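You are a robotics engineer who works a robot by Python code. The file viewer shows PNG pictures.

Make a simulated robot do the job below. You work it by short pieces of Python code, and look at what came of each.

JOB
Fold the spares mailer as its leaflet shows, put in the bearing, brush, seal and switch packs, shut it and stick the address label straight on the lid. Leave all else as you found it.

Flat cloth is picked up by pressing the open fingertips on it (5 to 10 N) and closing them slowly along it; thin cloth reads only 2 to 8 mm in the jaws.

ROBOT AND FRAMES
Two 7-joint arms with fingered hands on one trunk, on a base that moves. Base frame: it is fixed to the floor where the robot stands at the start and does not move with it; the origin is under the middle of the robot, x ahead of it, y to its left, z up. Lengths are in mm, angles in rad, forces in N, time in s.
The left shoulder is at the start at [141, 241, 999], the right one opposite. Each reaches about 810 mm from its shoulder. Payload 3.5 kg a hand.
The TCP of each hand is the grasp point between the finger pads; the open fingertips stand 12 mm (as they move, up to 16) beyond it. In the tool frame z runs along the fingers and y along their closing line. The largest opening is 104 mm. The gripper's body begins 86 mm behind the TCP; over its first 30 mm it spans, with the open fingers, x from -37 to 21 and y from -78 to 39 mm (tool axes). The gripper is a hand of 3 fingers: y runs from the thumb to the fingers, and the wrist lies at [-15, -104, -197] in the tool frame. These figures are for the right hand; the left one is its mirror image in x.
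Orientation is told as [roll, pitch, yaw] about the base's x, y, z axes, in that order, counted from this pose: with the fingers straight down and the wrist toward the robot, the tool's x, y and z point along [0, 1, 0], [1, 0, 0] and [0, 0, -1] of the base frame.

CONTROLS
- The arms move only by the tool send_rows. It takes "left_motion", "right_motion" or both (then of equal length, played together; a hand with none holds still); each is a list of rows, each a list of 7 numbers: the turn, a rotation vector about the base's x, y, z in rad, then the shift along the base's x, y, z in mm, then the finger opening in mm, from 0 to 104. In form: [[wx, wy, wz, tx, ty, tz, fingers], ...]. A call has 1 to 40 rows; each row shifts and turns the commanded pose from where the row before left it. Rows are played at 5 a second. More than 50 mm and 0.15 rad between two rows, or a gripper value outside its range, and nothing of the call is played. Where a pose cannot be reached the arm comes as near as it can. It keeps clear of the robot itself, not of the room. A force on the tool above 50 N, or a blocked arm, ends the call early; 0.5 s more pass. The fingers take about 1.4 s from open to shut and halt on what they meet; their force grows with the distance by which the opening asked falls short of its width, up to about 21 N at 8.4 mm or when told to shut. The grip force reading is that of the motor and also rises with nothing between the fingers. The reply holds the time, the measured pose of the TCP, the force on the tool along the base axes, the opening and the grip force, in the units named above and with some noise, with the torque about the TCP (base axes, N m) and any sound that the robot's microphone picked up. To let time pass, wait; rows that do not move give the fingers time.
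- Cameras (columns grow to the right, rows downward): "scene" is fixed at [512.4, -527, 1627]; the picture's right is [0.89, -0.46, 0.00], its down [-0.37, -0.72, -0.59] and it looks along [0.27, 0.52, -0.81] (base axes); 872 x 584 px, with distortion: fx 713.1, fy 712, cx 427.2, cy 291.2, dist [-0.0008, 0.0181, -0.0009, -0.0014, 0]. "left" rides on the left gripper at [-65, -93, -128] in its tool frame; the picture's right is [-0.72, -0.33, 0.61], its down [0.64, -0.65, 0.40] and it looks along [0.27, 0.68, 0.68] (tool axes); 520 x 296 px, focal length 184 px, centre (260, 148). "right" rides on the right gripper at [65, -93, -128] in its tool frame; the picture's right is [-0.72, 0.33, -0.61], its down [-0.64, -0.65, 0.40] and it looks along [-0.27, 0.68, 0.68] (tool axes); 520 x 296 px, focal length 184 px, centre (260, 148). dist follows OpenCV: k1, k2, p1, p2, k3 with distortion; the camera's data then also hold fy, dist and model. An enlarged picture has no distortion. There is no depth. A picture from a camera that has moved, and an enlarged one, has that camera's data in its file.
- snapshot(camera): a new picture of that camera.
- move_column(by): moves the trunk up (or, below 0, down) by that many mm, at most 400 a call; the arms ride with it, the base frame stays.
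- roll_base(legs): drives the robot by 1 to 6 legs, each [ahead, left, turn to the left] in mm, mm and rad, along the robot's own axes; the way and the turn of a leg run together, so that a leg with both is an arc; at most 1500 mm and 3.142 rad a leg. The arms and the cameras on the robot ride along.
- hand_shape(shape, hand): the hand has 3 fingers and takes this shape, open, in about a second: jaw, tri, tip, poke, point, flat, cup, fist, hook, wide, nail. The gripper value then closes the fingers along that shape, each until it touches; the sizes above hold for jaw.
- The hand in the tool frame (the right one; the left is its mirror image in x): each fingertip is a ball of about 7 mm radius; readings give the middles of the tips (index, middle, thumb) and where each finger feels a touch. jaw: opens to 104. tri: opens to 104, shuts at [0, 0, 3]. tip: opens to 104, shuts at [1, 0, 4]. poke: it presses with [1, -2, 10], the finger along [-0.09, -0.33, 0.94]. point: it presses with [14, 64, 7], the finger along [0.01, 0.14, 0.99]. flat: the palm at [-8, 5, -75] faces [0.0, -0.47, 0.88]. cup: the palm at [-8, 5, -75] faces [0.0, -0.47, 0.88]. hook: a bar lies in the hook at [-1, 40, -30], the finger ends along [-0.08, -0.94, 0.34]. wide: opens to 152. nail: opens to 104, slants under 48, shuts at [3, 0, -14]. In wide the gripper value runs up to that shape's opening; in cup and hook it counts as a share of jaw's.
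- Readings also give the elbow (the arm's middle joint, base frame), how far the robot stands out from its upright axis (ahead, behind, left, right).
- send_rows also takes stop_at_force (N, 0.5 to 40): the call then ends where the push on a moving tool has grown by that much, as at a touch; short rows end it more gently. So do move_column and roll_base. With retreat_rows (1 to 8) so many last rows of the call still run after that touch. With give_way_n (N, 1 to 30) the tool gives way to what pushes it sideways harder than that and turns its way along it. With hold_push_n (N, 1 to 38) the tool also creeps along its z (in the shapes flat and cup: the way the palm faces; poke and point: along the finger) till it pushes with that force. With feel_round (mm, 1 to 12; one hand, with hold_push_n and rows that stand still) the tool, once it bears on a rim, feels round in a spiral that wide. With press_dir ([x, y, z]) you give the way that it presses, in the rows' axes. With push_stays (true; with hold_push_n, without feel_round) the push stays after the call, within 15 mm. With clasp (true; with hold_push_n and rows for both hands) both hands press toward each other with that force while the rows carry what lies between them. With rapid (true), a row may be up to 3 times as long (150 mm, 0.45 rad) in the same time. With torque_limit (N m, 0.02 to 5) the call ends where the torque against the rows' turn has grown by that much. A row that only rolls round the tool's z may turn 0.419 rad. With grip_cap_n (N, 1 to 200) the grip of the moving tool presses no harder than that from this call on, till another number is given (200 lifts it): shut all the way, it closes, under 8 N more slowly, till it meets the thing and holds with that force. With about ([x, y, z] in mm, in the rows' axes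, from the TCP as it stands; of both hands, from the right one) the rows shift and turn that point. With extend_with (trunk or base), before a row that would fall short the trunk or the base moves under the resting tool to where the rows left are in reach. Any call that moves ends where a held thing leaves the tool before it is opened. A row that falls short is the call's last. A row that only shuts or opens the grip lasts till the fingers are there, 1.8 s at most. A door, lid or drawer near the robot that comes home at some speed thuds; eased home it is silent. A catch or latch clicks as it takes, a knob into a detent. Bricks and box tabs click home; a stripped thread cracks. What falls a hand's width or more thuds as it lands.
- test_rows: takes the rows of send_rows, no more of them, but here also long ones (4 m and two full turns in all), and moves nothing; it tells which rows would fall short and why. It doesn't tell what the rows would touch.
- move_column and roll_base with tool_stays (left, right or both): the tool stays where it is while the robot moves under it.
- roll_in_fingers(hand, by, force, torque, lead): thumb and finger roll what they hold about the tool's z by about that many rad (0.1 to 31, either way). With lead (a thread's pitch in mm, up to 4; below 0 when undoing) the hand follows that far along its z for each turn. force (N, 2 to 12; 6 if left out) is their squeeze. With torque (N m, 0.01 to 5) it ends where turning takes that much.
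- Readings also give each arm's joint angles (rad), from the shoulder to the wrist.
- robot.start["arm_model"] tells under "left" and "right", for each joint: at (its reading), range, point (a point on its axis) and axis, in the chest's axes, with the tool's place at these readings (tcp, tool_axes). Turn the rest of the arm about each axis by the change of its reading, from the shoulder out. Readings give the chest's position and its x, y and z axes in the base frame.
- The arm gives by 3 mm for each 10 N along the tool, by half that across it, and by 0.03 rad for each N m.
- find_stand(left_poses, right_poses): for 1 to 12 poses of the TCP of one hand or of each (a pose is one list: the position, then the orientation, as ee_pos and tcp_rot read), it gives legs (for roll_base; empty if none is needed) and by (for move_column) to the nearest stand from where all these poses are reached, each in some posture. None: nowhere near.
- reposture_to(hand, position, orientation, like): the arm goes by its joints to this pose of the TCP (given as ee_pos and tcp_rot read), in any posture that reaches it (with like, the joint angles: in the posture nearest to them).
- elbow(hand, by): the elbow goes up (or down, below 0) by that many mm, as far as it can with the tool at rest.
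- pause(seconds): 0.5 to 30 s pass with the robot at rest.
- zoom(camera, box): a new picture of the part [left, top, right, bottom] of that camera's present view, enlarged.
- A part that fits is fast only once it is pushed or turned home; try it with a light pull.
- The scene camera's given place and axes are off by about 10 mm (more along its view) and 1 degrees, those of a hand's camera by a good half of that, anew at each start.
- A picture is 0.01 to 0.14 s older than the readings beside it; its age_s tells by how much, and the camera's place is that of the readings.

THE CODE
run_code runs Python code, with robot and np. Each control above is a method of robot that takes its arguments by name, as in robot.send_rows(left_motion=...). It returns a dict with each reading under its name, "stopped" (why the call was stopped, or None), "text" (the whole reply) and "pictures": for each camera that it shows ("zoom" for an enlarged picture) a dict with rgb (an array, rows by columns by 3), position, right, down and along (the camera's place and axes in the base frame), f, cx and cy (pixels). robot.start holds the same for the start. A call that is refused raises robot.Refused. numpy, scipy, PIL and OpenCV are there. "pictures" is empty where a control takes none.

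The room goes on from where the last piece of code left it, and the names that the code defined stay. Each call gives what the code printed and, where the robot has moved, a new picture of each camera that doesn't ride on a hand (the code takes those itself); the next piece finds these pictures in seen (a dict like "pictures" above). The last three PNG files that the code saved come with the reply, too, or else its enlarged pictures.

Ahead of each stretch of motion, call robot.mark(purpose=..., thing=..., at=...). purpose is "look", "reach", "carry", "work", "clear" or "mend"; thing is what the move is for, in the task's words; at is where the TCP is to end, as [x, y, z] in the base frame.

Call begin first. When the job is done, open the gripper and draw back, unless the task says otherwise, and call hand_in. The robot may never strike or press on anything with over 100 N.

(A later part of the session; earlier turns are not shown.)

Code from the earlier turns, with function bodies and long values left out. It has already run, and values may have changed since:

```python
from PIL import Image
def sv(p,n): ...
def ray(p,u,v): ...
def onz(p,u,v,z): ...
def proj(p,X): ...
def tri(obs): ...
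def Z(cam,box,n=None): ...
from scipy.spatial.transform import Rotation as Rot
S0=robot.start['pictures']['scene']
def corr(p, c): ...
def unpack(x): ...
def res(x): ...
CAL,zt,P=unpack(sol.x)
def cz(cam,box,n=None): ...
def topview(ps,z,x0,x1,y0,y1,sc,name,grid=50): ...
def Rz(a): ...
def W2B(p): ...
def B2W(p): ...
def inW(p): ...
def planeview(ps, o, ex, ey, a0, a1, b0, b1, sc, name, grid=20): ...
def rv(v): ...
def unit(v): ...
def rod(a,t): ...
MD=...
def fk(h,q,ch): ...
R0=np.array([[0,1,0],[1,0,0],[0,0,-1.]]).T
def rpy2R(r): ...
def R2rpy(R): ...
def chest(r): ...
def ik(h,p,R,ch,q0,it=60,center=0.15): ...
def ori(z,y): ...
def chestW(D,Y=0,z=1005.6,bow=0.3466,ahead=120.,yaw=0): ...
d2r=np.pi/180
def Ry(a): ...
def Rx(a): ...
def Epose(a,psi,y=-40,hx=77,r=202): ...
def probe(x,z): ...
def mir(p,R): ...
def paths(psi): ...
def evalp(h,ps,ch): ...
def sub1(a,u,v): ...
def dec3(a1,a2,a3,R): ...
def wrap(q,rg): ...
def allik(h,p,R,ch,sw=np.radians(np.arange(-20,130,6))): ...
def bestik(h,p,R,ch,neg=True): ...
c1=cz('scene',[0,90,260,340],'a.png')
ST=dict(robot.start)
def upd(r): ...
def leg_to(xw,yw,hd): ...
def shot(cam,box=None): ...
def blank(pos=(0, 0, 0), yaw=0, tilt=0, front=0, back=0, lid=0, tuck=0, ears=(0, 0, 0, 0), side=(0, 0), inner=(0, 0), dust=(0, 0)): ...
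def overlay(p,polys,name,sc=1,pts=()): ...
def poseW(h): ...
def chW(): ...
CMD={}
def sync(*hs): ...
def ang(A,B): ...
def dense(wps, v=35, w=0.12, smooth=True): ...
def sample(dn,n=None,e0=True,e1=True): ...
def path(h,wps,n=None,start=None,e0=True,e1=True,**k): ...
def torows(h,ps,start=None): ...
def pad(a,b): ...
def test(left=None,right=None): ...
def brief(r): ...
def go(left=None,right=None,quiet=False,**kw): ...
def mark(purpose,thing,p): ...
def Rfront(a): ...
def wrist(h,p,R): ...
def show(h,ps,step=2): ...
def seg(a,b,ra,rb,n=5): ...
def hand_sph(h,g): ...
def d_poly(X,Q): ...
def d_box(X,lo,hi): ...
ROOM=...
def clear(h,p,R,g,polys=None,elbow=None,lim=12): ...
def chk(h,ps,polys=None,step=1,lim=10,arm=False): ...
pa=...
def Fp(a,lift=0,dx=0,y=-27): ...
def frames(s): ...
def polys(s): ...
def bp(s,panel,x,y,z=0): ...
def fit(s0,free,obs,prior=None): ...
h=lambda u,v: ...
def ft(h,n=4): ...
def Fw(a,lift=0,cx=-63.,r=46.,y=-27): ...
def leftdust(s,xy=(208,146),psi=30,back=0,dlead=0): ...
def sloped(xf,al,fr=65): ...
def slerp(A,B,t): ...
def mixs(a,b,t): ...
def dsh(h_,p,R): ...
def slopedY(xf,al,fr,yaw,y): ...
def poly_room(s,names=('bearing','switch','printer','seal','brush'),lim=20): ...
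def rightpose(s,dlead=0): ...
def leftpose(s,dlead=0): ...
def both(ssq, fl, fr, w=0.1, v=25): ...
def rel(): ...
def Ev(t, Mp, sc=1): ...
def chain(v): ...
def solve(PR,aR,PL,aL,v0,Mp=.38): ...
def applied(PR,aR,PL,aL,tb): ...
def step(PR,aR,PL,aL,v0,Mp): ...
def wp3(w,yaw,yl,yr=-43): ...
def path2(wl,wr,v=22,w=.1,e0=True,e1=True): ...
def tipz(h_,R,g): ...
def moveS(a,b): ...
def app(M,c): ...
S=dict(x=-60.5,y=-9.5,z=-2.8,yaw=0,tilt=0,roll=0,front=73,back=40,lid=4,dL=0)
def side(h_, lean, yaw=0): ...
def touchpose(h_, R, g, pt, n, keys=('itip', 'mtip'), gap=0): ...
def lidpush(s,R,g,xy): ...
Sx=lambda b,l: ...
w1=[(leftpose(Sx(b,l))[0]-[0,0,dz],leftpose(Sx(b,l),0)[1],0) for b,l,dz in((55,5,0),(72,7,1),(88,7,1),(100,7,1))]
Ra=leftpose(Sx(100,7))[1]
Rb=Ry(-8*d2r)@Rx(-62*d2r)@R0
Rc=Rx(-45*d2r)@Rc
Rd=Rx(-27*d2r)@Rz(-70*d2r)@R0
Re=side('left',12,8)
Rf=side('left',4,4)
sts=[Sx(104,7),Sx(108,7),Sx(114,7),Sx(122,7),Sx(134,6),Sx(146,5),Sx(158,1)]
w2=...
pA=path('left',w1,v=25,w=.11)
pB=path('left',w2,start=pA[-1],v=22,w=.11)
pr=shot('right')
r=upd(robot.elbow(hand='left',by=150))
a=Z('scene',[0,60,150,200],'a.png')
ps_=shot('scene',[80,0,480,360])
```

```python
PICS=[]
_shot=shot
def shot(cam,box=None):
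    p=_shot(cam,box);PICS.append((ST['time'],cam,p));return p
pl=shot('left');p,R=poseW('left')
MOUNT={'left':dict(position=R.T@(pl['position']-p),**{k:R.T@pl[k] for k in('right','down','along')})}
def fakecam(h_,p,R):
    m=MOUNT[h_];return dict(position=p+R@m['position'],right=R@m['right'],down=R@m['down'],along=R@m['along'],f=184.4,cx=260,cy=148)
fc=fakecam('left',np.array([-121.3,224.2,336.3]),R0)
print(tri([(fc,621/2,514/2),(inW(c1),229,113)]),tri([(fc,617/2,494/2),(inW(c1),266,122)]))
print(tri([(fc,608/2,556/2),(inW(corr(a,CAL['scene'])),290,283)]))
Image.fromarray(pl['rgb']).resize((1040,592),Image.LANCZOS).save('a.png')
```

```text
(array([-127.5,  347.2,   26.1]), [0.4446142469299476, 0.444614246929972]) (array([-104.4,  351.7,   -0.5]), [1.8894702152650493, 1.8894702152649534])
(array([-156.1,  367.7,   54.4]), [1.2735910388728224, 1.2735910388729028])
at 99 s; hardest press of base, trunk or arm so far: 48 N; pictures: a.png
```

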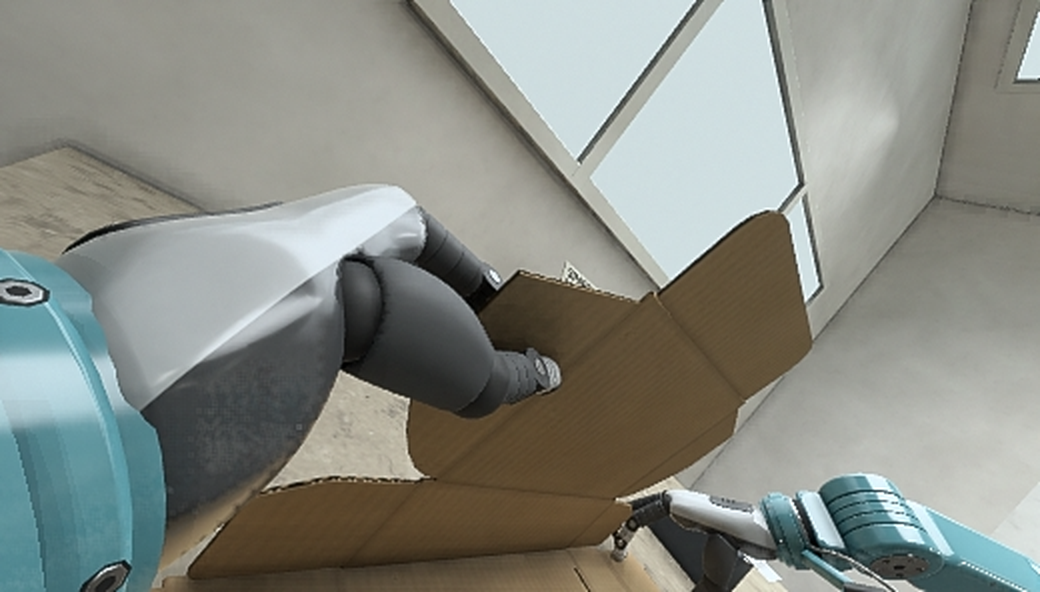

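```python
ROOM['sidetable']=([-900,345,-20],[-125,900,27]);ROOM['tray']=([-420,362,20],[-152,620,58])
def predq(h_,ps,q0=None,ch=None,center=0.):
    q=np.array(ST[h_+'_joint angles'] if q0 is None else q0,float);ch=ch or chW();out=[]
    rg=MD[h_]['rg'];mid=rg.mean(1);hw=(rg[:,1]-rg[:,0])/2
    for p,R,g in ps:
        for k in range(8):
            pp,RR,Ps,As=fk(h_,q,ch);e=np.concatenate([(p-pp)/300,Rot.from_matrix(R@RR.T).as_rotvec()])
            J=np.vstack([np.cross(As,pp-Ps).T/300,As.T]);Jp=J.T@np.linalg.inv(J@J.T+2e-3*np.eye(6))
            dq=Jp@e*(.4 if k<5 else 1)+(np.eye(7)-Jp@J)@(-((q-mid)/hw)**3/hw*center)
            q=np.clip(q+dq,rg[:,0],rg[:,1])
        out.append((q.copy(),fk(h_,q,ch)[2][3]))
    return out
for c in(0,.02,.06):
    o=predq('left',pA,[1.19,0.65,-1.07,1.24,1.89,-0.53,1.26],center=c);print(c,o[-1][0].round(2).tolist(),o[-1][1])
    o=predq('right',pa,[2.047,0.747,-0.92,1.855,1.395,-2.009,0.977],center=c);print('   ',o[-1][0].round(2).tolist(),o[-1][1])
def armclear(h_,p,R,e):
    v=seg(wrist(h_,p,R),e,50,62,8)+seg(e,SHW(h_),62,62,6);X=np.array([c for c,r in v]);r=np.array([r for c,r in v])
    return min((round(float((d_box(X,*b)-r).min())),n) for n,b in ROOM.items())
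def SHW(h_): c=chW();return c[0]+c[1]@MD[h_]['S']
print(armclear('left',*CMD['left'][:2],np.array([-389,398,80.])),armclear('left',*CMD['left'][:2],B2W(ST['left_elbow'])))
pB=path('left',w2,v=22,w=.11)
print(test(left=pB).split('left fingertips')[0])
for c in(0,.04):
    o=predq('left',pB,center=c);print([(e.round().tolist(),armclear('left',a[0],a[1],e)[0]) for a,(q,e) in list(zip(pB,o))[::3]])
```

```text
0 [0.38, 0.55, -0.27, 1.78, 2.18, -0.56, -0.13] [-392.5  389.7   72.7]
    [0.62, 0.53, -1.77, 1.69, -1.8, -1.53, 2.18] [-357.2 -371.1   71.7]
0.02 [0.37, 0.52, -0.24, 1.78, 2.12, -0.58, -0.1] [-393.9  382.3   68. ]
    [0.59, 0.54, -1.72, 1.69, -1.83, -1.49, 2.19] [-366.1 -372.5   68.9]
0.06 [0.36, 0.47, -0.18, 1.78, 2.04, -0.63, -0.05] [-395.8  369.8   60.9]
    [0.49, 0.54, -1.59, 1.69, -1.9, -1.41, 2.22] [-387.1 -374.1   62.8]
(-40, 'tray') (2, 'tray')
every row is in reach

[([-375.0, 452.0, 130.0], 10), ([-372.0, 497.0, 199.0], 61), ([-341.0, 515.0, 318.0], 124), ([-342.0, 515.0, 327.0], 121), ([-360.0, 520.0, 286.0], 100), ([-354.0, 516.0, 274.0], 101), ([-331.0, 506.0, 276.0], 124), ([-306.0, 494.0, 288.0], 152), ([-273.0, 471.0, 293.0], 154)]
[([-376.0, 450.0, 127.0], 7), ([-373.0, 497.0, 196.0], 61), ([-340.0, 514.0, 320.0], 124), ([-341.0, 515.0, 329.0], 121), ([-362.0, 520.0, 282.0], 100), ([-359.0, 515.0, 261.0], 101), ([-337.0, 503.0, 253.0], 121), ([-311.0, 491.0, 257.0], 137), ([-281.0, 468.0, 252.0], 132)]
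at 99 s; hardest press of base, trunk or arm so far: 48 N; pictures: scene
```

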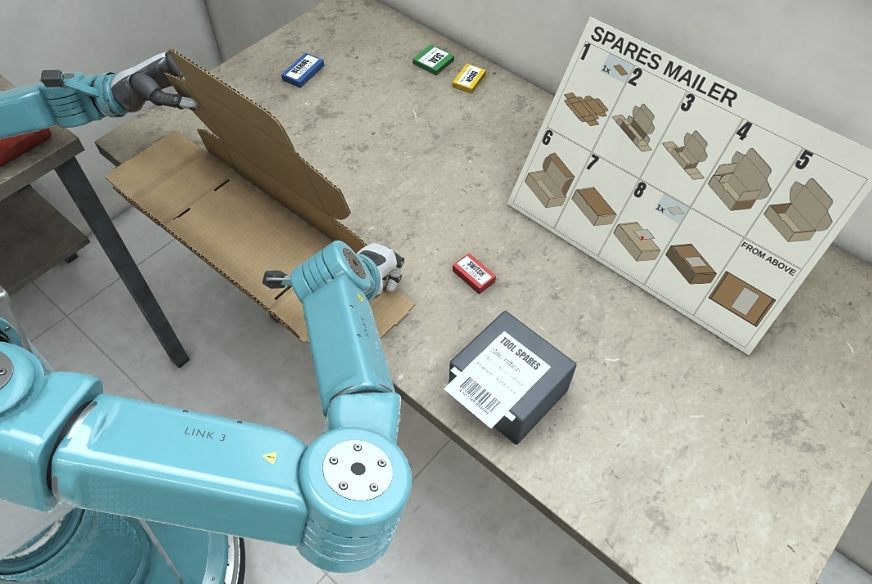

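```python
def full(h_,ps,pol=None,lim=8,skip=(),q0=None,step=1):
    o=predq(h_,ps,q0);ac=[armclear(h_,a[0],a[1],e) for a,(q,e) in zip(ps,o)];rg=MD[h_]['rg']
    print(h_,len(ps),'rows; arm clearance',min(ac),'at',int(np.argmin([a[0] for a in ac])),'joint margin',round(min(np.minimum(q-rg[:,0],rg[:,1]-q).min() for q,e in o),2),'end elbow',o[-1][1].round(),'q',o[-1][0].round(1).tolist())
    for i,(a,(q,e)) in list(enumerate(zip(ps,o)))[::step]:
        c=[x for x in clear(h_,*a,pol(i) if callable(pol) else pol,e,lim) if (x[1],x[2]) not in skip and x[1] not in skip and x[2] not in skip]
        if c: print('  ',i,a[0].round(),round(a[2]),c[:4])
    return o
pB=path('left',w2[:5],v=22,w=.12)
mark('work','mailer back wall',w2[-1][0])
r=go(left=pB)
ps_=shot('scene',[80,60,480,360]);overlay(ps_,polys(Sx(134,6)),'a.png',1)
pr=shot('right');overlay(pr,polys(Sx(134,6)),'b.png',2)
pl=shot('left');overlay(pl,polys(Sx(134,6)),'c.png',2)
```

```text
t=104.7 stopped=None
 left: p=[-81.7 158.1  89.6] err=[ 1.8  0.  -0.7] aerr=0.3 F=[0.9 0.6 1.3] T=[-0.063, 0.003, 0.02] w=99.0 g=0.0 elb=[-298.  486.  273.] q=[1.45, 1.05, -1.35, 1.89, 1.98, -0.88, -0.83]
 right: p=[ -33.9 -235.7    8.3] err=[0.6 3.  2.8] aerr=0.6 F=[-1.2  0.9 22.3] T=[-0.111, 0.538, 0.02] w=55.9 g=0.3 elb=[-302. -493.  264.] q=[1.41, 1.08, -1.54, 2.04, 0.77, -0.92, 0.92]
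  left_touch: [[-8.8, 58.2, 6.3], -, -]
  right_still pressing with: 22
  right_touch: [[9.8, 35.7, 12.6], [-9.9, 32.9, 11.6], [3.8, -42.9, 11.5]]
  left joints allow a turn about the tool's z of: [2.618, -3.142]
  hardest press of base, trunk or arm so far: 48 N
  stops so far: 1
at 105 s; hardest press of base, trunk or arm so far: 48 N; pictures: scene, a.png, b.png, c.png
```

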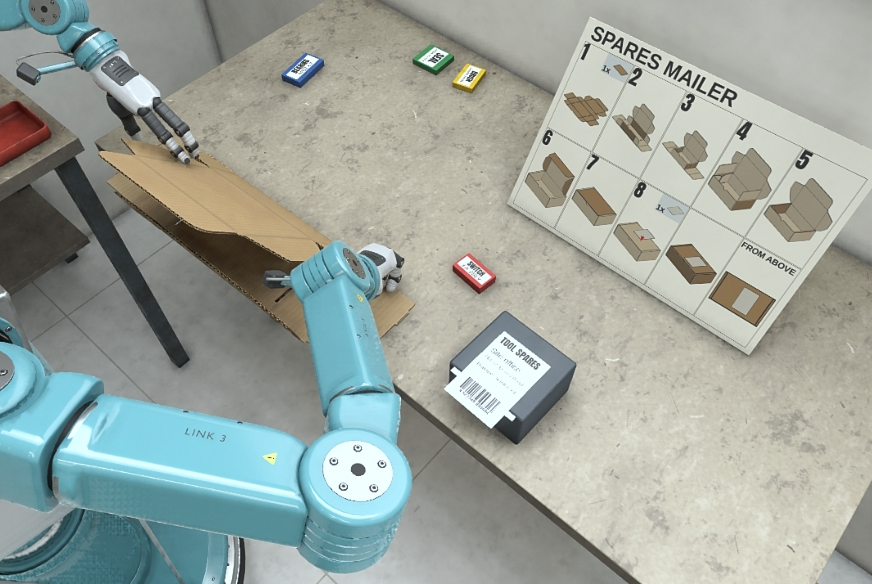

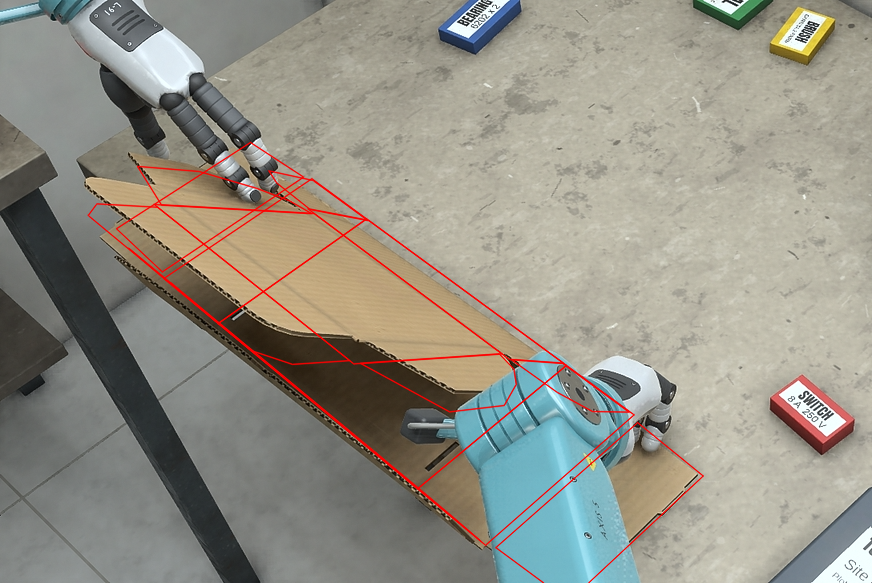

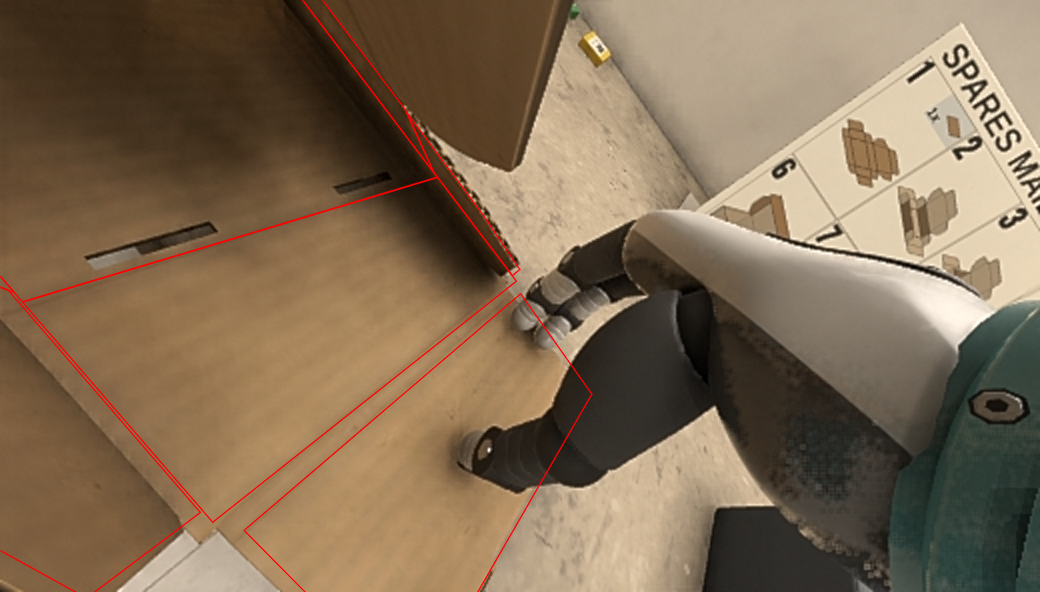

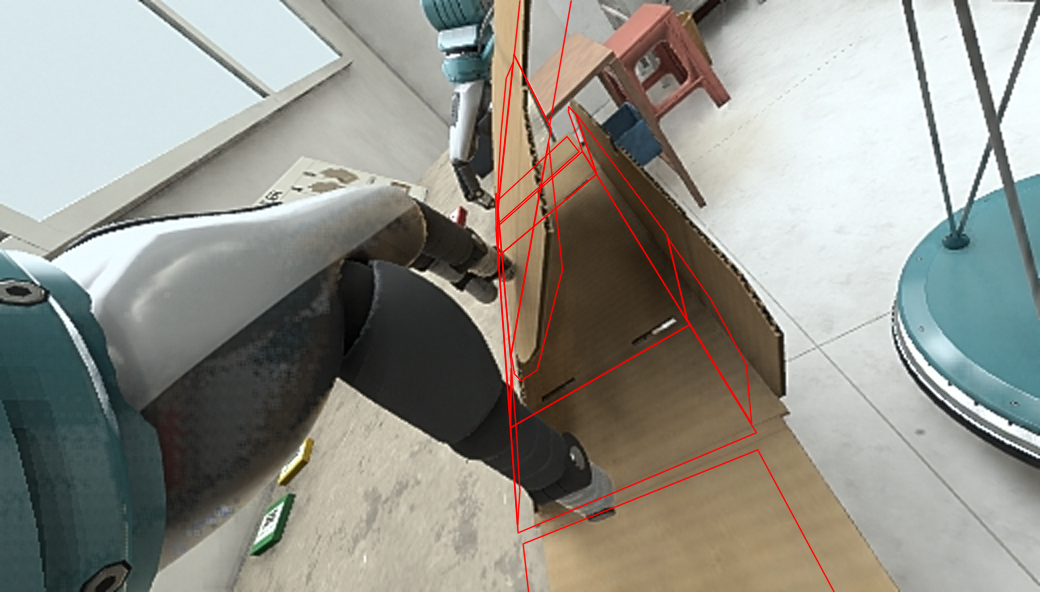

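```python
obs=[(ps_,(100,237),'innerL',(-70,270)),(ps_,(128,154),'dustL',(268,172)),(ps_,(356,340),'lid',(297,-107)),(ps_,(454,391),'dustR',(268,-172)),(ps_,(115,257),'earFL',(-130,189)),(ps_,(699,476),'innerR',(70,-270)),
(pr,h(150,246),'base',(-40,-113.3,1.3)),(pr,h(362,183),'base',(40,-113.3,1.3)),(pr,h(512,170),'dustR',(213,-172)),(pr,h(200,537),'sideR',(-77,-193)),
(pl,h(655,331),'base',(-40,113.3,1.3)),(pl,h(558,389),'base',(40,113.3,1.3)),(pl,h(789,413),'sideL',(-77,193)),(pl,h(781,333),'earFL',(-130,189))]
S=fit(Sx(134,6),['x','y','z','yaw','roll','front','back','lid'],obs)
p,R=poseW('left');print(np.linalg.inv(frames(S)['lid'])@np.append(p+R@np.array(ST['left_fingertips'][0]),1))
```

```text
{'x': -71.7, 'y': -9.4, 'z': -2.0, 'yaw': 1.6, 'roll': 0.2, 'front': 75.0, 'back': 130.8, 'lid': 2.0} res [3.4, 0.3, 0.9, 1.8, 1.5, 1.4, 1.6, 1.5, 0.9, 2.3, 2.8, 0.8, 0.9, 1.9]
[209.  108.2  -8.1   1. ]
at 105 s; hardest press of base, trunk or arm so far: 48 N; pictures: none, as the robot has not moved
```

```python
S['z']=-2.8;Sx=lambda b,l:dict(S,back=b,lid=l)
w3=[lidpush(Sx(142,3),Rf,100,(200,104)),lidpush(Sx(152,2),Rf,100,(188,101)),lidpush(Sx(161,-2),Rf,100,(178,100))]
pC=path('left',w3,v=14,w=.1);full('left',pC,polys(Sx(160,-3)),skip=('itip','mtip','index','middle'))
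r=go(left=pC+[pC[-1]]*4)
pr=shot('right');overlay(pr,polys(Sx(160,-3)),'b.png',2)
pl=shot('left');overlay(pl,polys(Sx(160,-3)),'c.png',2)
print(ft('left',2),ft('left',2))
```

```text
left 6 rows; arm clearance (131, 'tray') at 5 joint margin 0.59 end elbow [-278.  469.  261.] q [1.4, 1.0, -1.5, 1.9, 1.8, -0.9, -0.8]
t=107.3 stopped=None
 left: p=[-93.1 145.5  48.8] err=[ 1.8 -1.3  8. ] aerr=2.5 F=[-1.7  3.6 19.4] T=[-1.108, -0.112, -0.09] w=97.3 g=0.0 elb=[-279.  472.  263.] q=[1.44, 0.97, -1.44, 1.88, 1.85, -0.89, -0.8]
 right: p=[ -35.6 -236.1    7.9] err=[-1.   2.5  2.4] aerr=0.5 F=[ 0.   1.4 22.2] T=[-0.126, 0.555, 0.04] w=55.9 g=0.1 elb=[-304. -492.  262.] q=[1.41, 1.07, -1.54, 2.03, 0.76, -0.92, 0.93]
  left_mean force: [-4.77, 4.86, 20.92]
  left_touch: [[-5.5, 57.8, 7.5], [7.0, 62.4, 11.4], -]
  right_mean force: [0.01, 0.71, 22.63]
  right_still pressing with: 22
  right_touch: [[10.1, 37.4, 11.9], [-9.4, 34.4, 12.1], [2.6, -40.6, 11.3]]
  left joints allow a turn about the tool's z of: [2.793, -2.967]
  hardest press of base, trunk or arm so far: 48 N
  stops so far: 1
([-1.15, -2.27, 12.86], [-0.794, -0.037, -0.04]) ([-0.47, -4.41, 11.84], [-0.673, 0.023, -0.015])
at 110 s; hardest press of base, trunk or arm so far: 48 N; pictures: scene, b.png, c.png
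```

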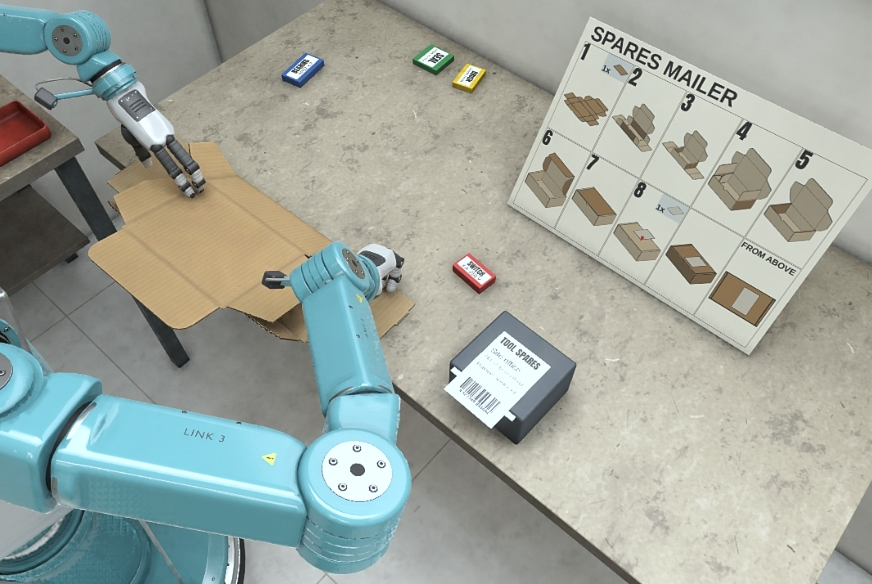

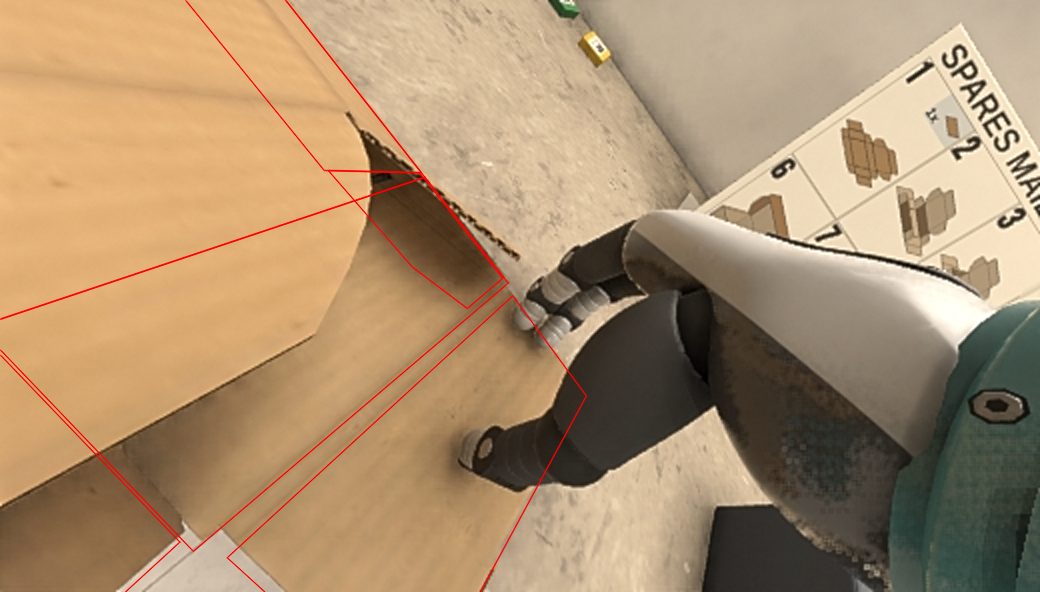

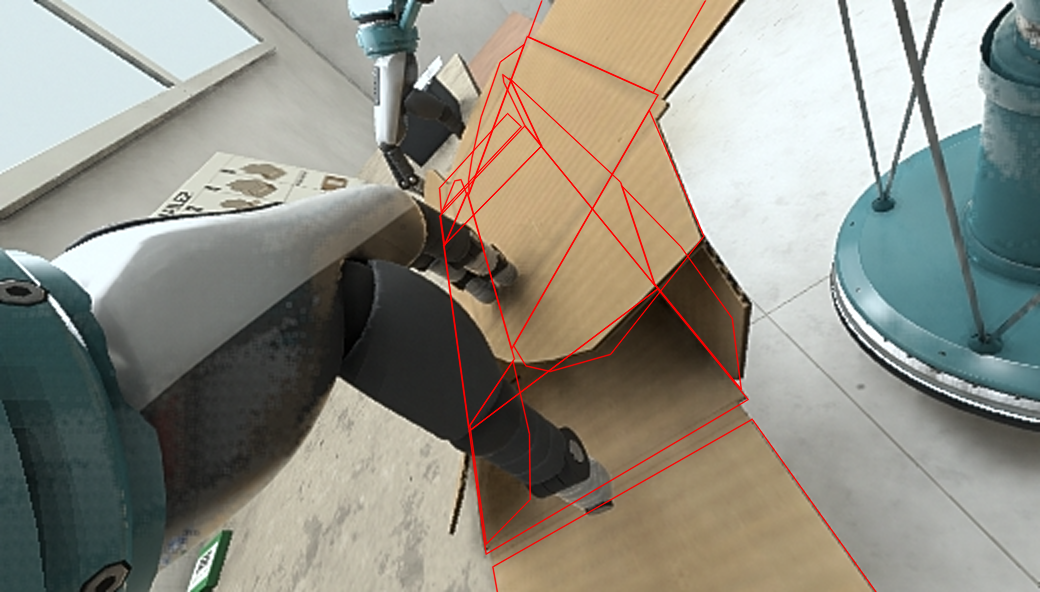

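```python
ps_=shot('scene',[80,100,440,360]);sv(ps_,'a.png')
obs=[(pr,h(312,336),'dustR',(213,-172)),(pr,h(347,113),'back',(148,-117)),(pr,h(518,258),'earBR',(79,-189)),(pr,h(185,552),'sideR',(-77,-193)),
(pl,h(746,400),'sideL',(-77,193)),(pl,h(749,306),'earFL',(-130,189)),(pl,h(700,239),'dustL',(268,172)),(pl,h(667,103),'lid',(297,109)),(pl,h(452,532),'earBL',(130,189)),(pl,h(486,551),'sideL',(77,193))]
S2=fit(Sx(140,25),['x','y','yaw','front','back','lid'],obs)
overlay(ps_,polys(S2),'a.png');overlay(pl,polys(S2),'c.png',2);overlay(pr,polys(S2),'b.png',2)
```

```text
{'x': -72.8, 'y': -8.1, 'yaw': 1.8, 'front': 70.1, 'back': 142.3, 'lid': 24.6} res [1.3, 5.0, 13.6, 0.5, 2.4, 1.5, 1.5, 2.3, 22.8, 2.0]
at 110 s; hardest press of base, trunk or arm so far: 48 N; pictures: a.png, c.png, b.png
```

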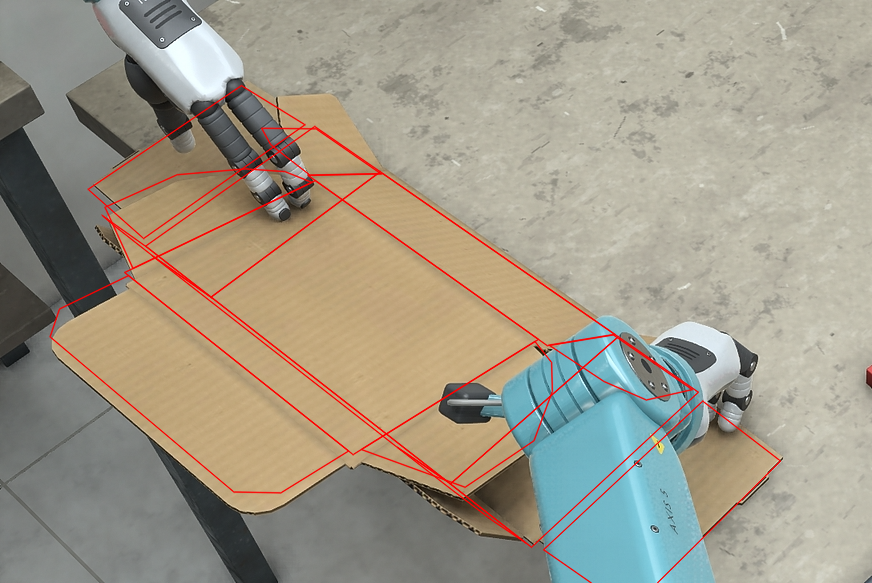

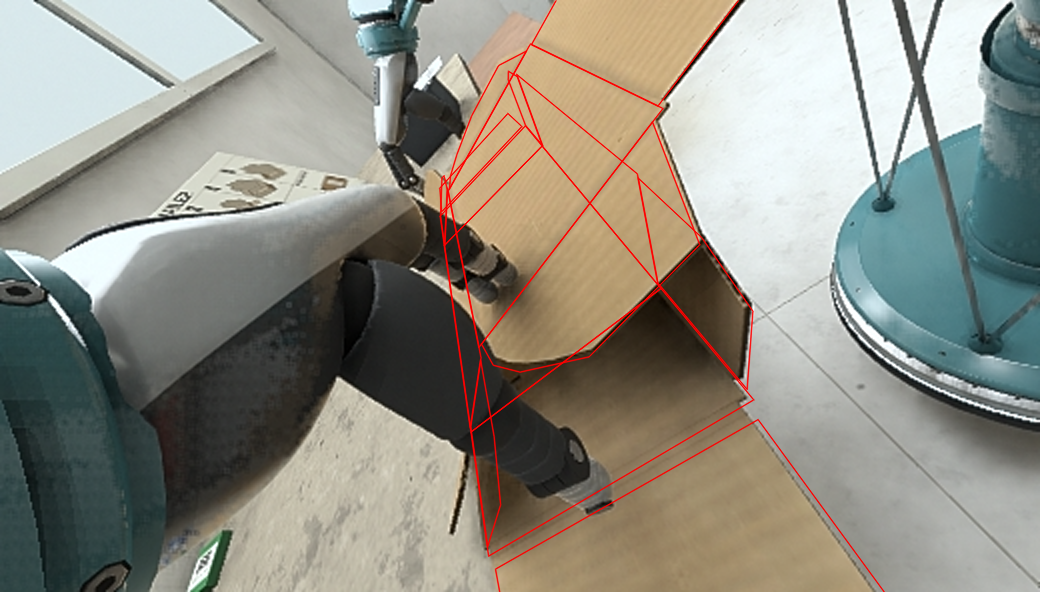

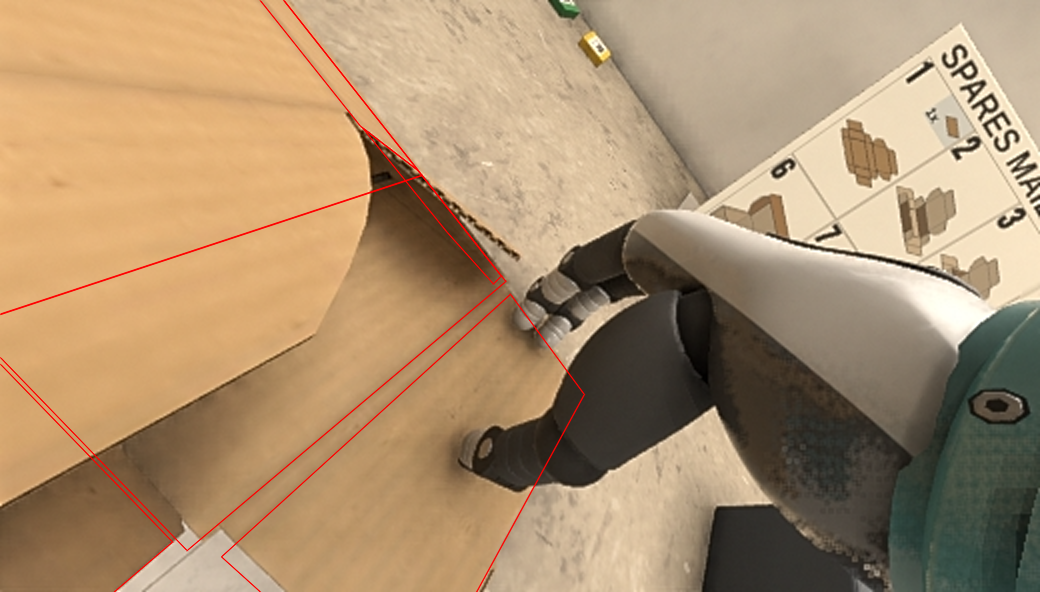

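```python
robot.pause(seconds=12);print(ft('left',2))
S.update(x=-72.8,y=-8.5,yaw=1.8,front=73);Sx=lambda b,l:dict(S,back=b,lid=l)
w4=[lidpush(Sx(138,16),Rf,97,(184,100)),lidpush(Sx(122,13),side('left',12,0),90,(190,104)),lidpush(Sx(102,11),side('left',25,-6),80,(190,108)),lidpush(Sx(84,10),side('left',38,-12),70,(186,118))]
pD=path('left',w4,v=20,w=.11)
sq=[Sx(142,24),Sx(138,16),Sx(122,13),Sx(102,11),Sx(84,10)]
for s,c in zip(sq[1:],w4): print(s['back'],c[0].round(),dsh('left',*c[:2]),[x for x in clear('left',*c,polys(s),lim=10) if x[1] not in('itip','mtip')])
full('left',pD);print(test(left=pD).split('left fingertips')[0])
```

```text
([0.22, -3.38, 9.43], [-0.539, 0.024, -0.005])
138 [-85. 146.  70.] 391 []
122 [-59. 147.  89.] 427 [(8, 'index', 'dustL'), (8, 'index', 'lid')]
102 [-13. 145.  94.] 500 [(4, 'index', 'dustL'), (6, 'index', 'lid')]
84 [ 27. 147.  83.] 577 [(1, 'index', 'dustL')]
left 10 rows; arm clearance (103, 'tray') at 8 joint margin 0.31 end elbow [-188.  324.  235.] q [1.4, 0.4, -1.2, 0.4, 2.5, -1.7, -1.8]
every row is in reach
at 123 s; hardest press of base, trunk or arm so far: 48 N; pictures: scene
```

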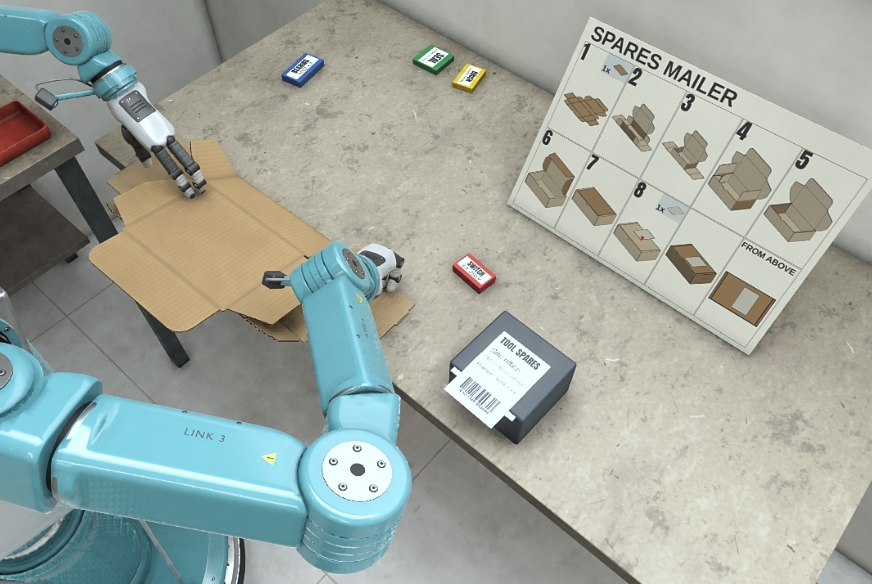

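```python
def panpush(h_,s,pan,R,g,xy,keys=('itip','mtip'),gap=0):
    F=frames(s)[pan];return (touchpose(h_,R,g,bp(s,pan,*xy),-F[:3,2],keys,gap),R,g)
w4=[lidpush(Sx(136,16),Rf,97,(174,99)),panpush('left',Sx(126,12),'back',Rf,97,(146,97)),panpush('left',Sx(128,12),'back',Rf,97,(129,95))]
pD=path('left',w4,v=12,w=.11)
pE=path('left',[panpush('left',Sx(b,0),'back',Rf,97,(129,95)) for b in(140,152,163)],v=6,start=pD[-1])
for b in(128,163): print(clear('left',*panpush('left',Sx(b,0),'back',Rf,97,(129,95)),polys(dict(Sx(b,10 if b<130 else -8),eBL=-20)),lim=10))
mark('work','mailer back wall',pE[-1][0])
r=go(left=pD)
r=go(left=pE,stop_at_force=15)
print(ft('left',2))
pr=shot('right');overlay(pr,polys(Sx(160,-3)),'b.png',2)
pl=shot('left');overlay(pl,polys(Sx(160,-3)),'c.png',2)
```

```text
[(0, 'itip', 'back'), (7, 'index', 'back'), (7, 'index', 'lid'), (7, 'itip', 'lid')]
[(0, 'itip', 'back'), (4, 'mtip', 'back'), (5, 'itip', 'lid'), (9, 'ttip', 'innerL')]
t=125.7 stopped=None
 left: p=[-22.9 142.5  46.8] err=[ 2.2 -0.9  0.2] aerr=0.3 F=[1.3 0.6 0.7] T=[-0.089, -0.008, 0.03] w=93.9 g=0.1 elb=[-237.  430.  259.] q=[1.48, 0.78, -1.41, 1.54, 1.91, -1.01, -0.93]
 right: p=[ -34.1 -235.3    7.4] err=[0.5 3.4 1.9] aerr=0.6 F=[-1.3  1.3 21. ] T=[-0.107, 0.547, -0.01] w=55.9 g=0.4 elb=[-301. -493.  265.] q=[1.4, 1.07, -1.54, 2.03, 0.76, -0.92, 0.93]
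  left_touch: [[-10.4, 51.7, 8.3], -, -]
  right_still pressing with: 22
  right_touch: [[10.3, 35.5, 11.4], [-10.2, 33.7, 11.5], [3.0, -41.6, 10.2]]
  left joints allow a turn about the tool's z of: [2.269, -3.491]
  hardest press of base, trunk or arm so far: 48 N
  stops so far: 1
t=128.0 stopped=stopped in row 8 (left hand): the force on the tool changed by as much as was asked; the commanded pose now lies on the row's line, as far along as the tool got
 left: p=[-43.5 140.4  34.2] err=[ 8.2 -2.2 12.3] aerr=2.6 F=[ 2.3 -0.4  3.7] T=[-0.221, 0.012, 0.15] w=94.2 g=0.0 elb=[-255.  446.  251.] q=[1.42, 0.84, -1.4, 1.65, 1.88, -0.93, -0.9]
 right: p=[ -34.2 -235.1    7.4] err=[0.3 3.6 1.9] aerr=0.6 F=[-1.6  1.2 21.3] T=[-0.075, 0.492, 0.06] w=56.2 g=0.1 elb=[-301. -493.  265.] q=[1.4, 1.07, -1.54, 2.03, 0.76, -0.92, 0.92]
  left_touch: [[-11.4, 54.9, 9.8], -, -]
  right_still pressing with: 22
  right_touch: [[9.8, 36.6, 12.7], [-9.9, 32.6, 12.4], [2.9, -42.3, 10.7]]
  left joints allow a turn about the tool's z of: [2.443, -3.316]
  hardest press of base, trunk or arm so far: 48 N
  stops so far: 1
  stopped in row 8 (left hand): the force on the tool changed by as much as was asked; the commanded pose now lies on the row's line, as far along as the tool got
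([1.75, -0.06, 3.56], [-0.205, -0.016, 0.08])
at 129 s; hardest press of base, trunk or arm so far: 48 N; pictures: scene, b.png, c.png
```

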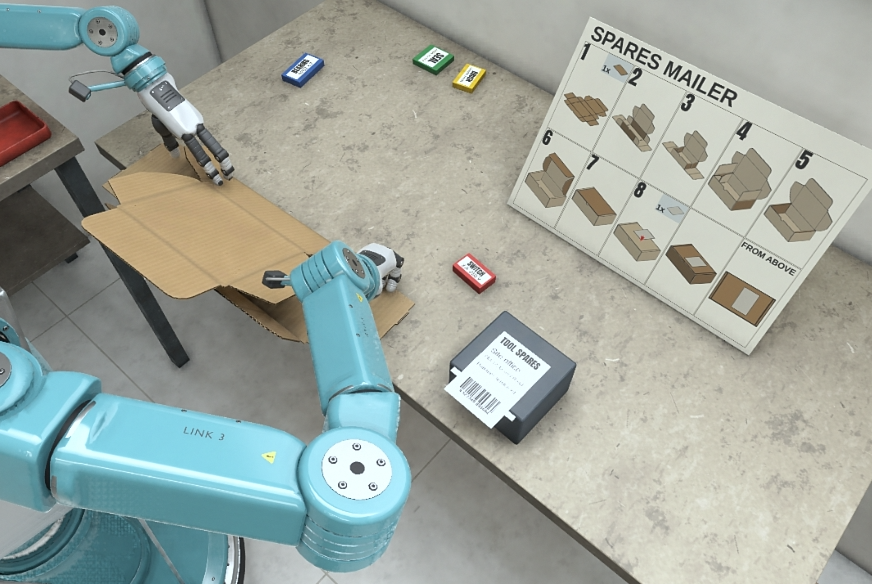

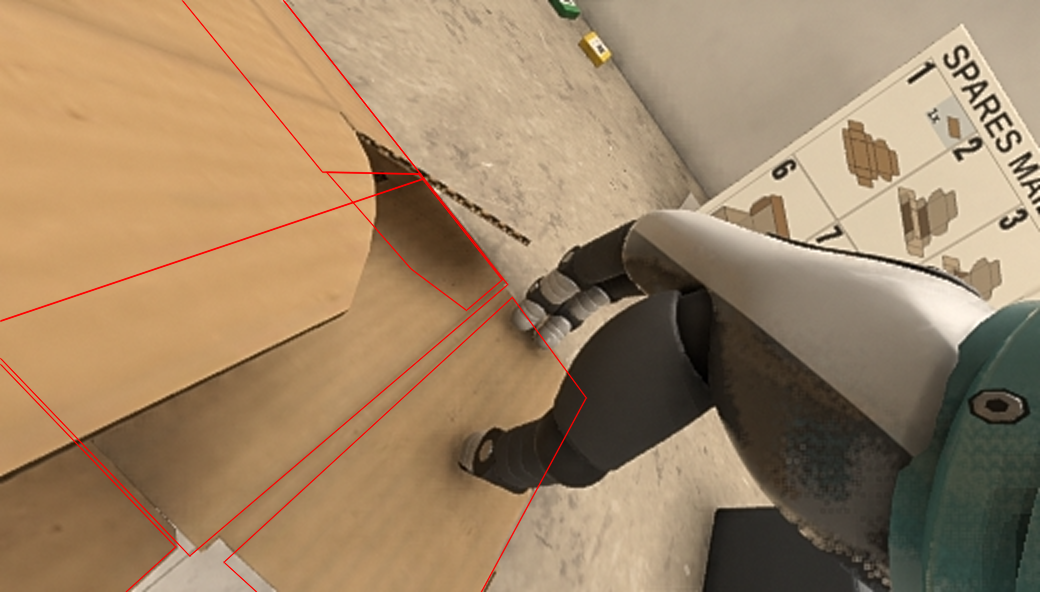

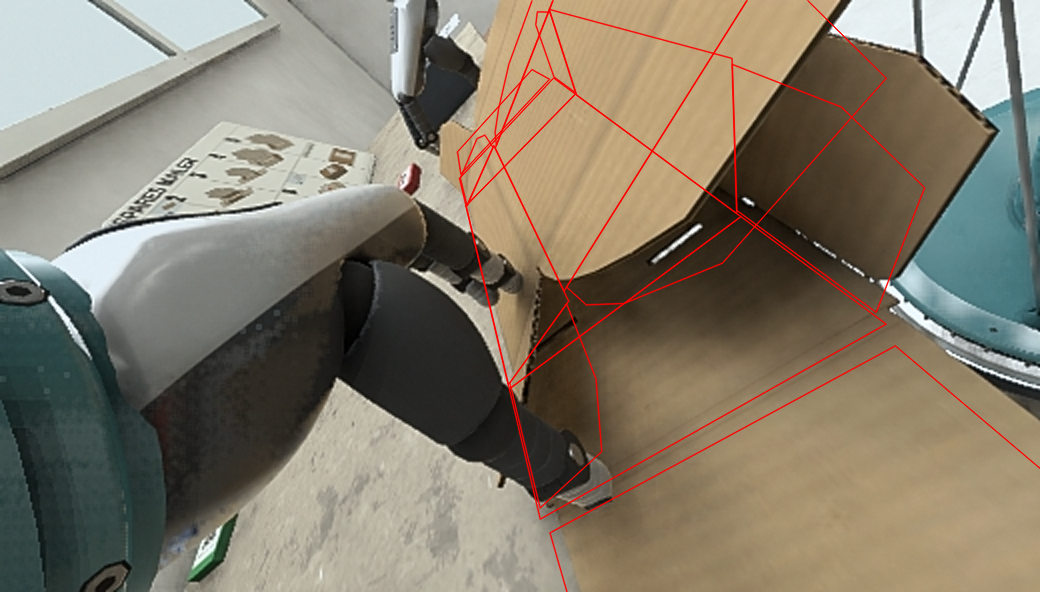

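```python
def place(h_,s,pan,R,g,xy,gap=0,sign=-1,keys=None,mid=('itip','mtip')):
    F=frames(s)[pan];n=sign*F[:3,2];Q=polys(s)[pan];hs=hand_sph(h_,g)
    m=np.mean([R@hs[k][0][0] for k in mid],0);sp=[(R@c,r) for k in (keys or('itip','mtip','ttip','index','middle','thumb')) for c,r in hs[k]]
    C=np.array([c for c,r in sp]);rr=np.array([r for c,r in sp]);p0=bp(s,pan,*xy)-m
    for d in np.arange(70,0,-.5):
        if (d_poly(p0+n*d+C,Q)-rr).min()<=gap: break
    return (p0+n*d,R,g)
sync('left');CMD['left']=(*CMD['left'][:2],95)
Sb=dict(S,back=78,lid=10,eBL=-10)
Rear=side('left',24,-4)
wq=[panpush('left',Sx(128,12),'back',side('left',8,0),80,(127,98)),
 place('left',dict(S,back=108,lid=12,eBL=-14),'back',side('left',20,-10),45,(122,112)),
 place('left',dict(S,back=90,lid=10,eBL=-10),'earBL',side('left',27,-10),15,(114,150)),
 place('left',Sb,'earBL',Rear,0,(110,174),gap=9)]
for s,c in zip([dict(Sx(128,12),eBL=-18),dict(S,back=108,lid=12,eBL=-14),dict(S,back=90,lid=10,eBL=-10),Sb],wq): print(s['back'],c[0].round(),dsh('left',*c[:2]),clear('left',*c,polys(s),lim=6))
pD=path('left',wq,v=18,w=.11);full('left',pD);print(test(left=pD).split('left fingertips')[0])
```

```text
128 [-20. 138.  42.] 470 [(-3, 'thumb', 'earBL'), (0, 'itip', 'back')]
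108 [  5. 135.  38.] 533 [(-3, 'ttip', 'earBL'), (0, 'itip', 'back'), (0, 'itip', 'earBL'), (1, 'thumb', 'earBL'), (3, 'index', 'back'), (3, 'index', 'earBL')]
90 [ 25. 155.  30.] 568 [(0, 'index', 'earBL'), (3, 'itip', 'earBL')]
78 [ 49. 170.  20.] 575 []
left 10 rows; arm clearance (89, 'tray') at 6 joint margin 0.44 end elbow [-195.  331.  227.] q [1.4, 0.4, -1.2, 0.5, 2.3, -1.5, -1.8]
every row is in reach
at 129 s; hardest press of base, trunk or arm so far: 48 N; pictures: scene
```

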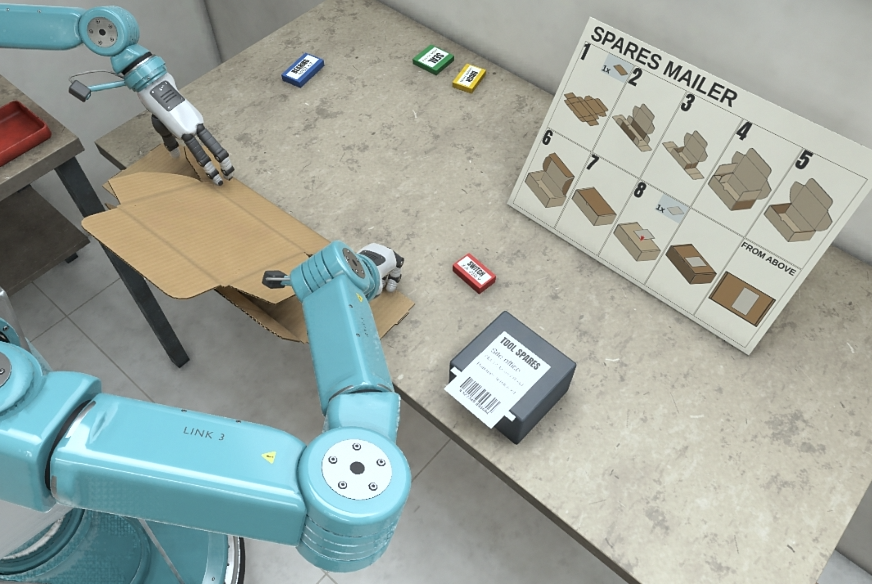

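```python
sq=[dict(Sx(125,12),eBL=-18),dict(S,back=102,lid=11,eBL=-15),dict(S,back=84,lid=10,eBL=-14),dict(S,back=78,lid=10,eBL=-12),dict(S,back=78,lid=10,eBL=-12)]
wq=[panpush('left',sq[0],'back',side('left',6,-3),95,(128,98)),
 panpush('left',sq[1],'back',side('left',8,-10),95,(126,104)),
 panpush('left',sq[2],'back',side('left',10,-13),85,(124,114),gap=4),
 place('left',sq[3],'earBL',side('left',16,-9),35,(118,148),gap=9),
 place('left',sq[4],'earBL',side('left',21,-3),0,(112,174),gap=7)]
for s,c in zip(sq,wq): print(s['back'],c[0].round(),dsh('left',*c[:2]),clear('left',*c,polys(s),lim=7))
pD=path('left',wq,v=16,w=.11);full('left',pD);print(test(left=pD).split('left fingertips')[0])
mark('reach','mailer left back ear',pD[-1][0])
r=go(left=pD)
ps_=shot('scene',[80,0,440,340]);overlay(ps_,polys(sq[-1]),'a.png')
pr=shot('right');overlay(pr,polys(sq[-1]),'b.png',2)
pl=shot('left');overlay(pl,polys(sq[-1]),'c.png',2)
```

```text
125 [-15. 146.  45.] 480 [(0, 'itip', 'back'), (6, 'index', 'back'), (7, 'index', 'lid')]
102 [ 14. 152.  44.] 526 [(0, 'itip', 'back'), (2, 'index', 'back'), (4, 'index', 'earBL'), (5, 'index', 'dustL'), (5, 'index', 'lid'), (5, 'itip', 'earBL')]
84 [ 35. 157.  36.] 557 [(-1, 'index', 'earBL'), (1, 'index', 'dustL'), (3, 'index', 'back'), (4, 'itip', 'back'), (4, 'itip', 'earBL'), (6, 'palm', 'dustL')]
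78 [ 51. 160.  25.] 575 []
78 [ 49. 169.  22.] 566 [(7, 'index', 'earBL')]
left 13 rows; arm clearance (97, 'tray') at 12 joint margin 0.45 end elbow [-201.  349.  227.] q [1.4, 0.5, -1.2, 0.6, 2.2, -1.4, -1.7]
every row is in reach

t=132.2 stopped=None
 left: p=[ 47.3 168.3  19.7] err=[-1.4 -0.7 -2.6] aerr=0.7 F=[-0.2 -0.5 -0.3] T=[0.007, 0.019, 0.03] w=6.6 g=0.0 elb=[-200.  351.  222.] q=[1.37, 0.46, -1.16, 0.67, 2.19, -1.4, -1.65]
 right: p=[ -34.1 -235.1    7.4] err=[0.4 3.6 1.9] aerr=0.7 F=[-0.9  0.5 22.6] T=[-0.068, 0.51, 0.13] w=56.2 g=0.1 elb=[-301. -493.  265.] q=[1.4, 1.07, -1.54, 2.03, 0.76, -0.92, 0.93]
  right_still pressing with: 22
  right_touch: [[9.9, 36.1, 11.9], [-9.6, 32.6, 12.2], [3.1, -42.1, 11.4]]
  left joints allow a turn about the tool's z of: [0.0, -0.873]
  hardest press of base, trunk or arm so far: 48 N
  stops so far: 1
at 132 s; hardest press of base, trunk or arm so far: 48 N; pictures: scene, a.png, b.png, c.png
```

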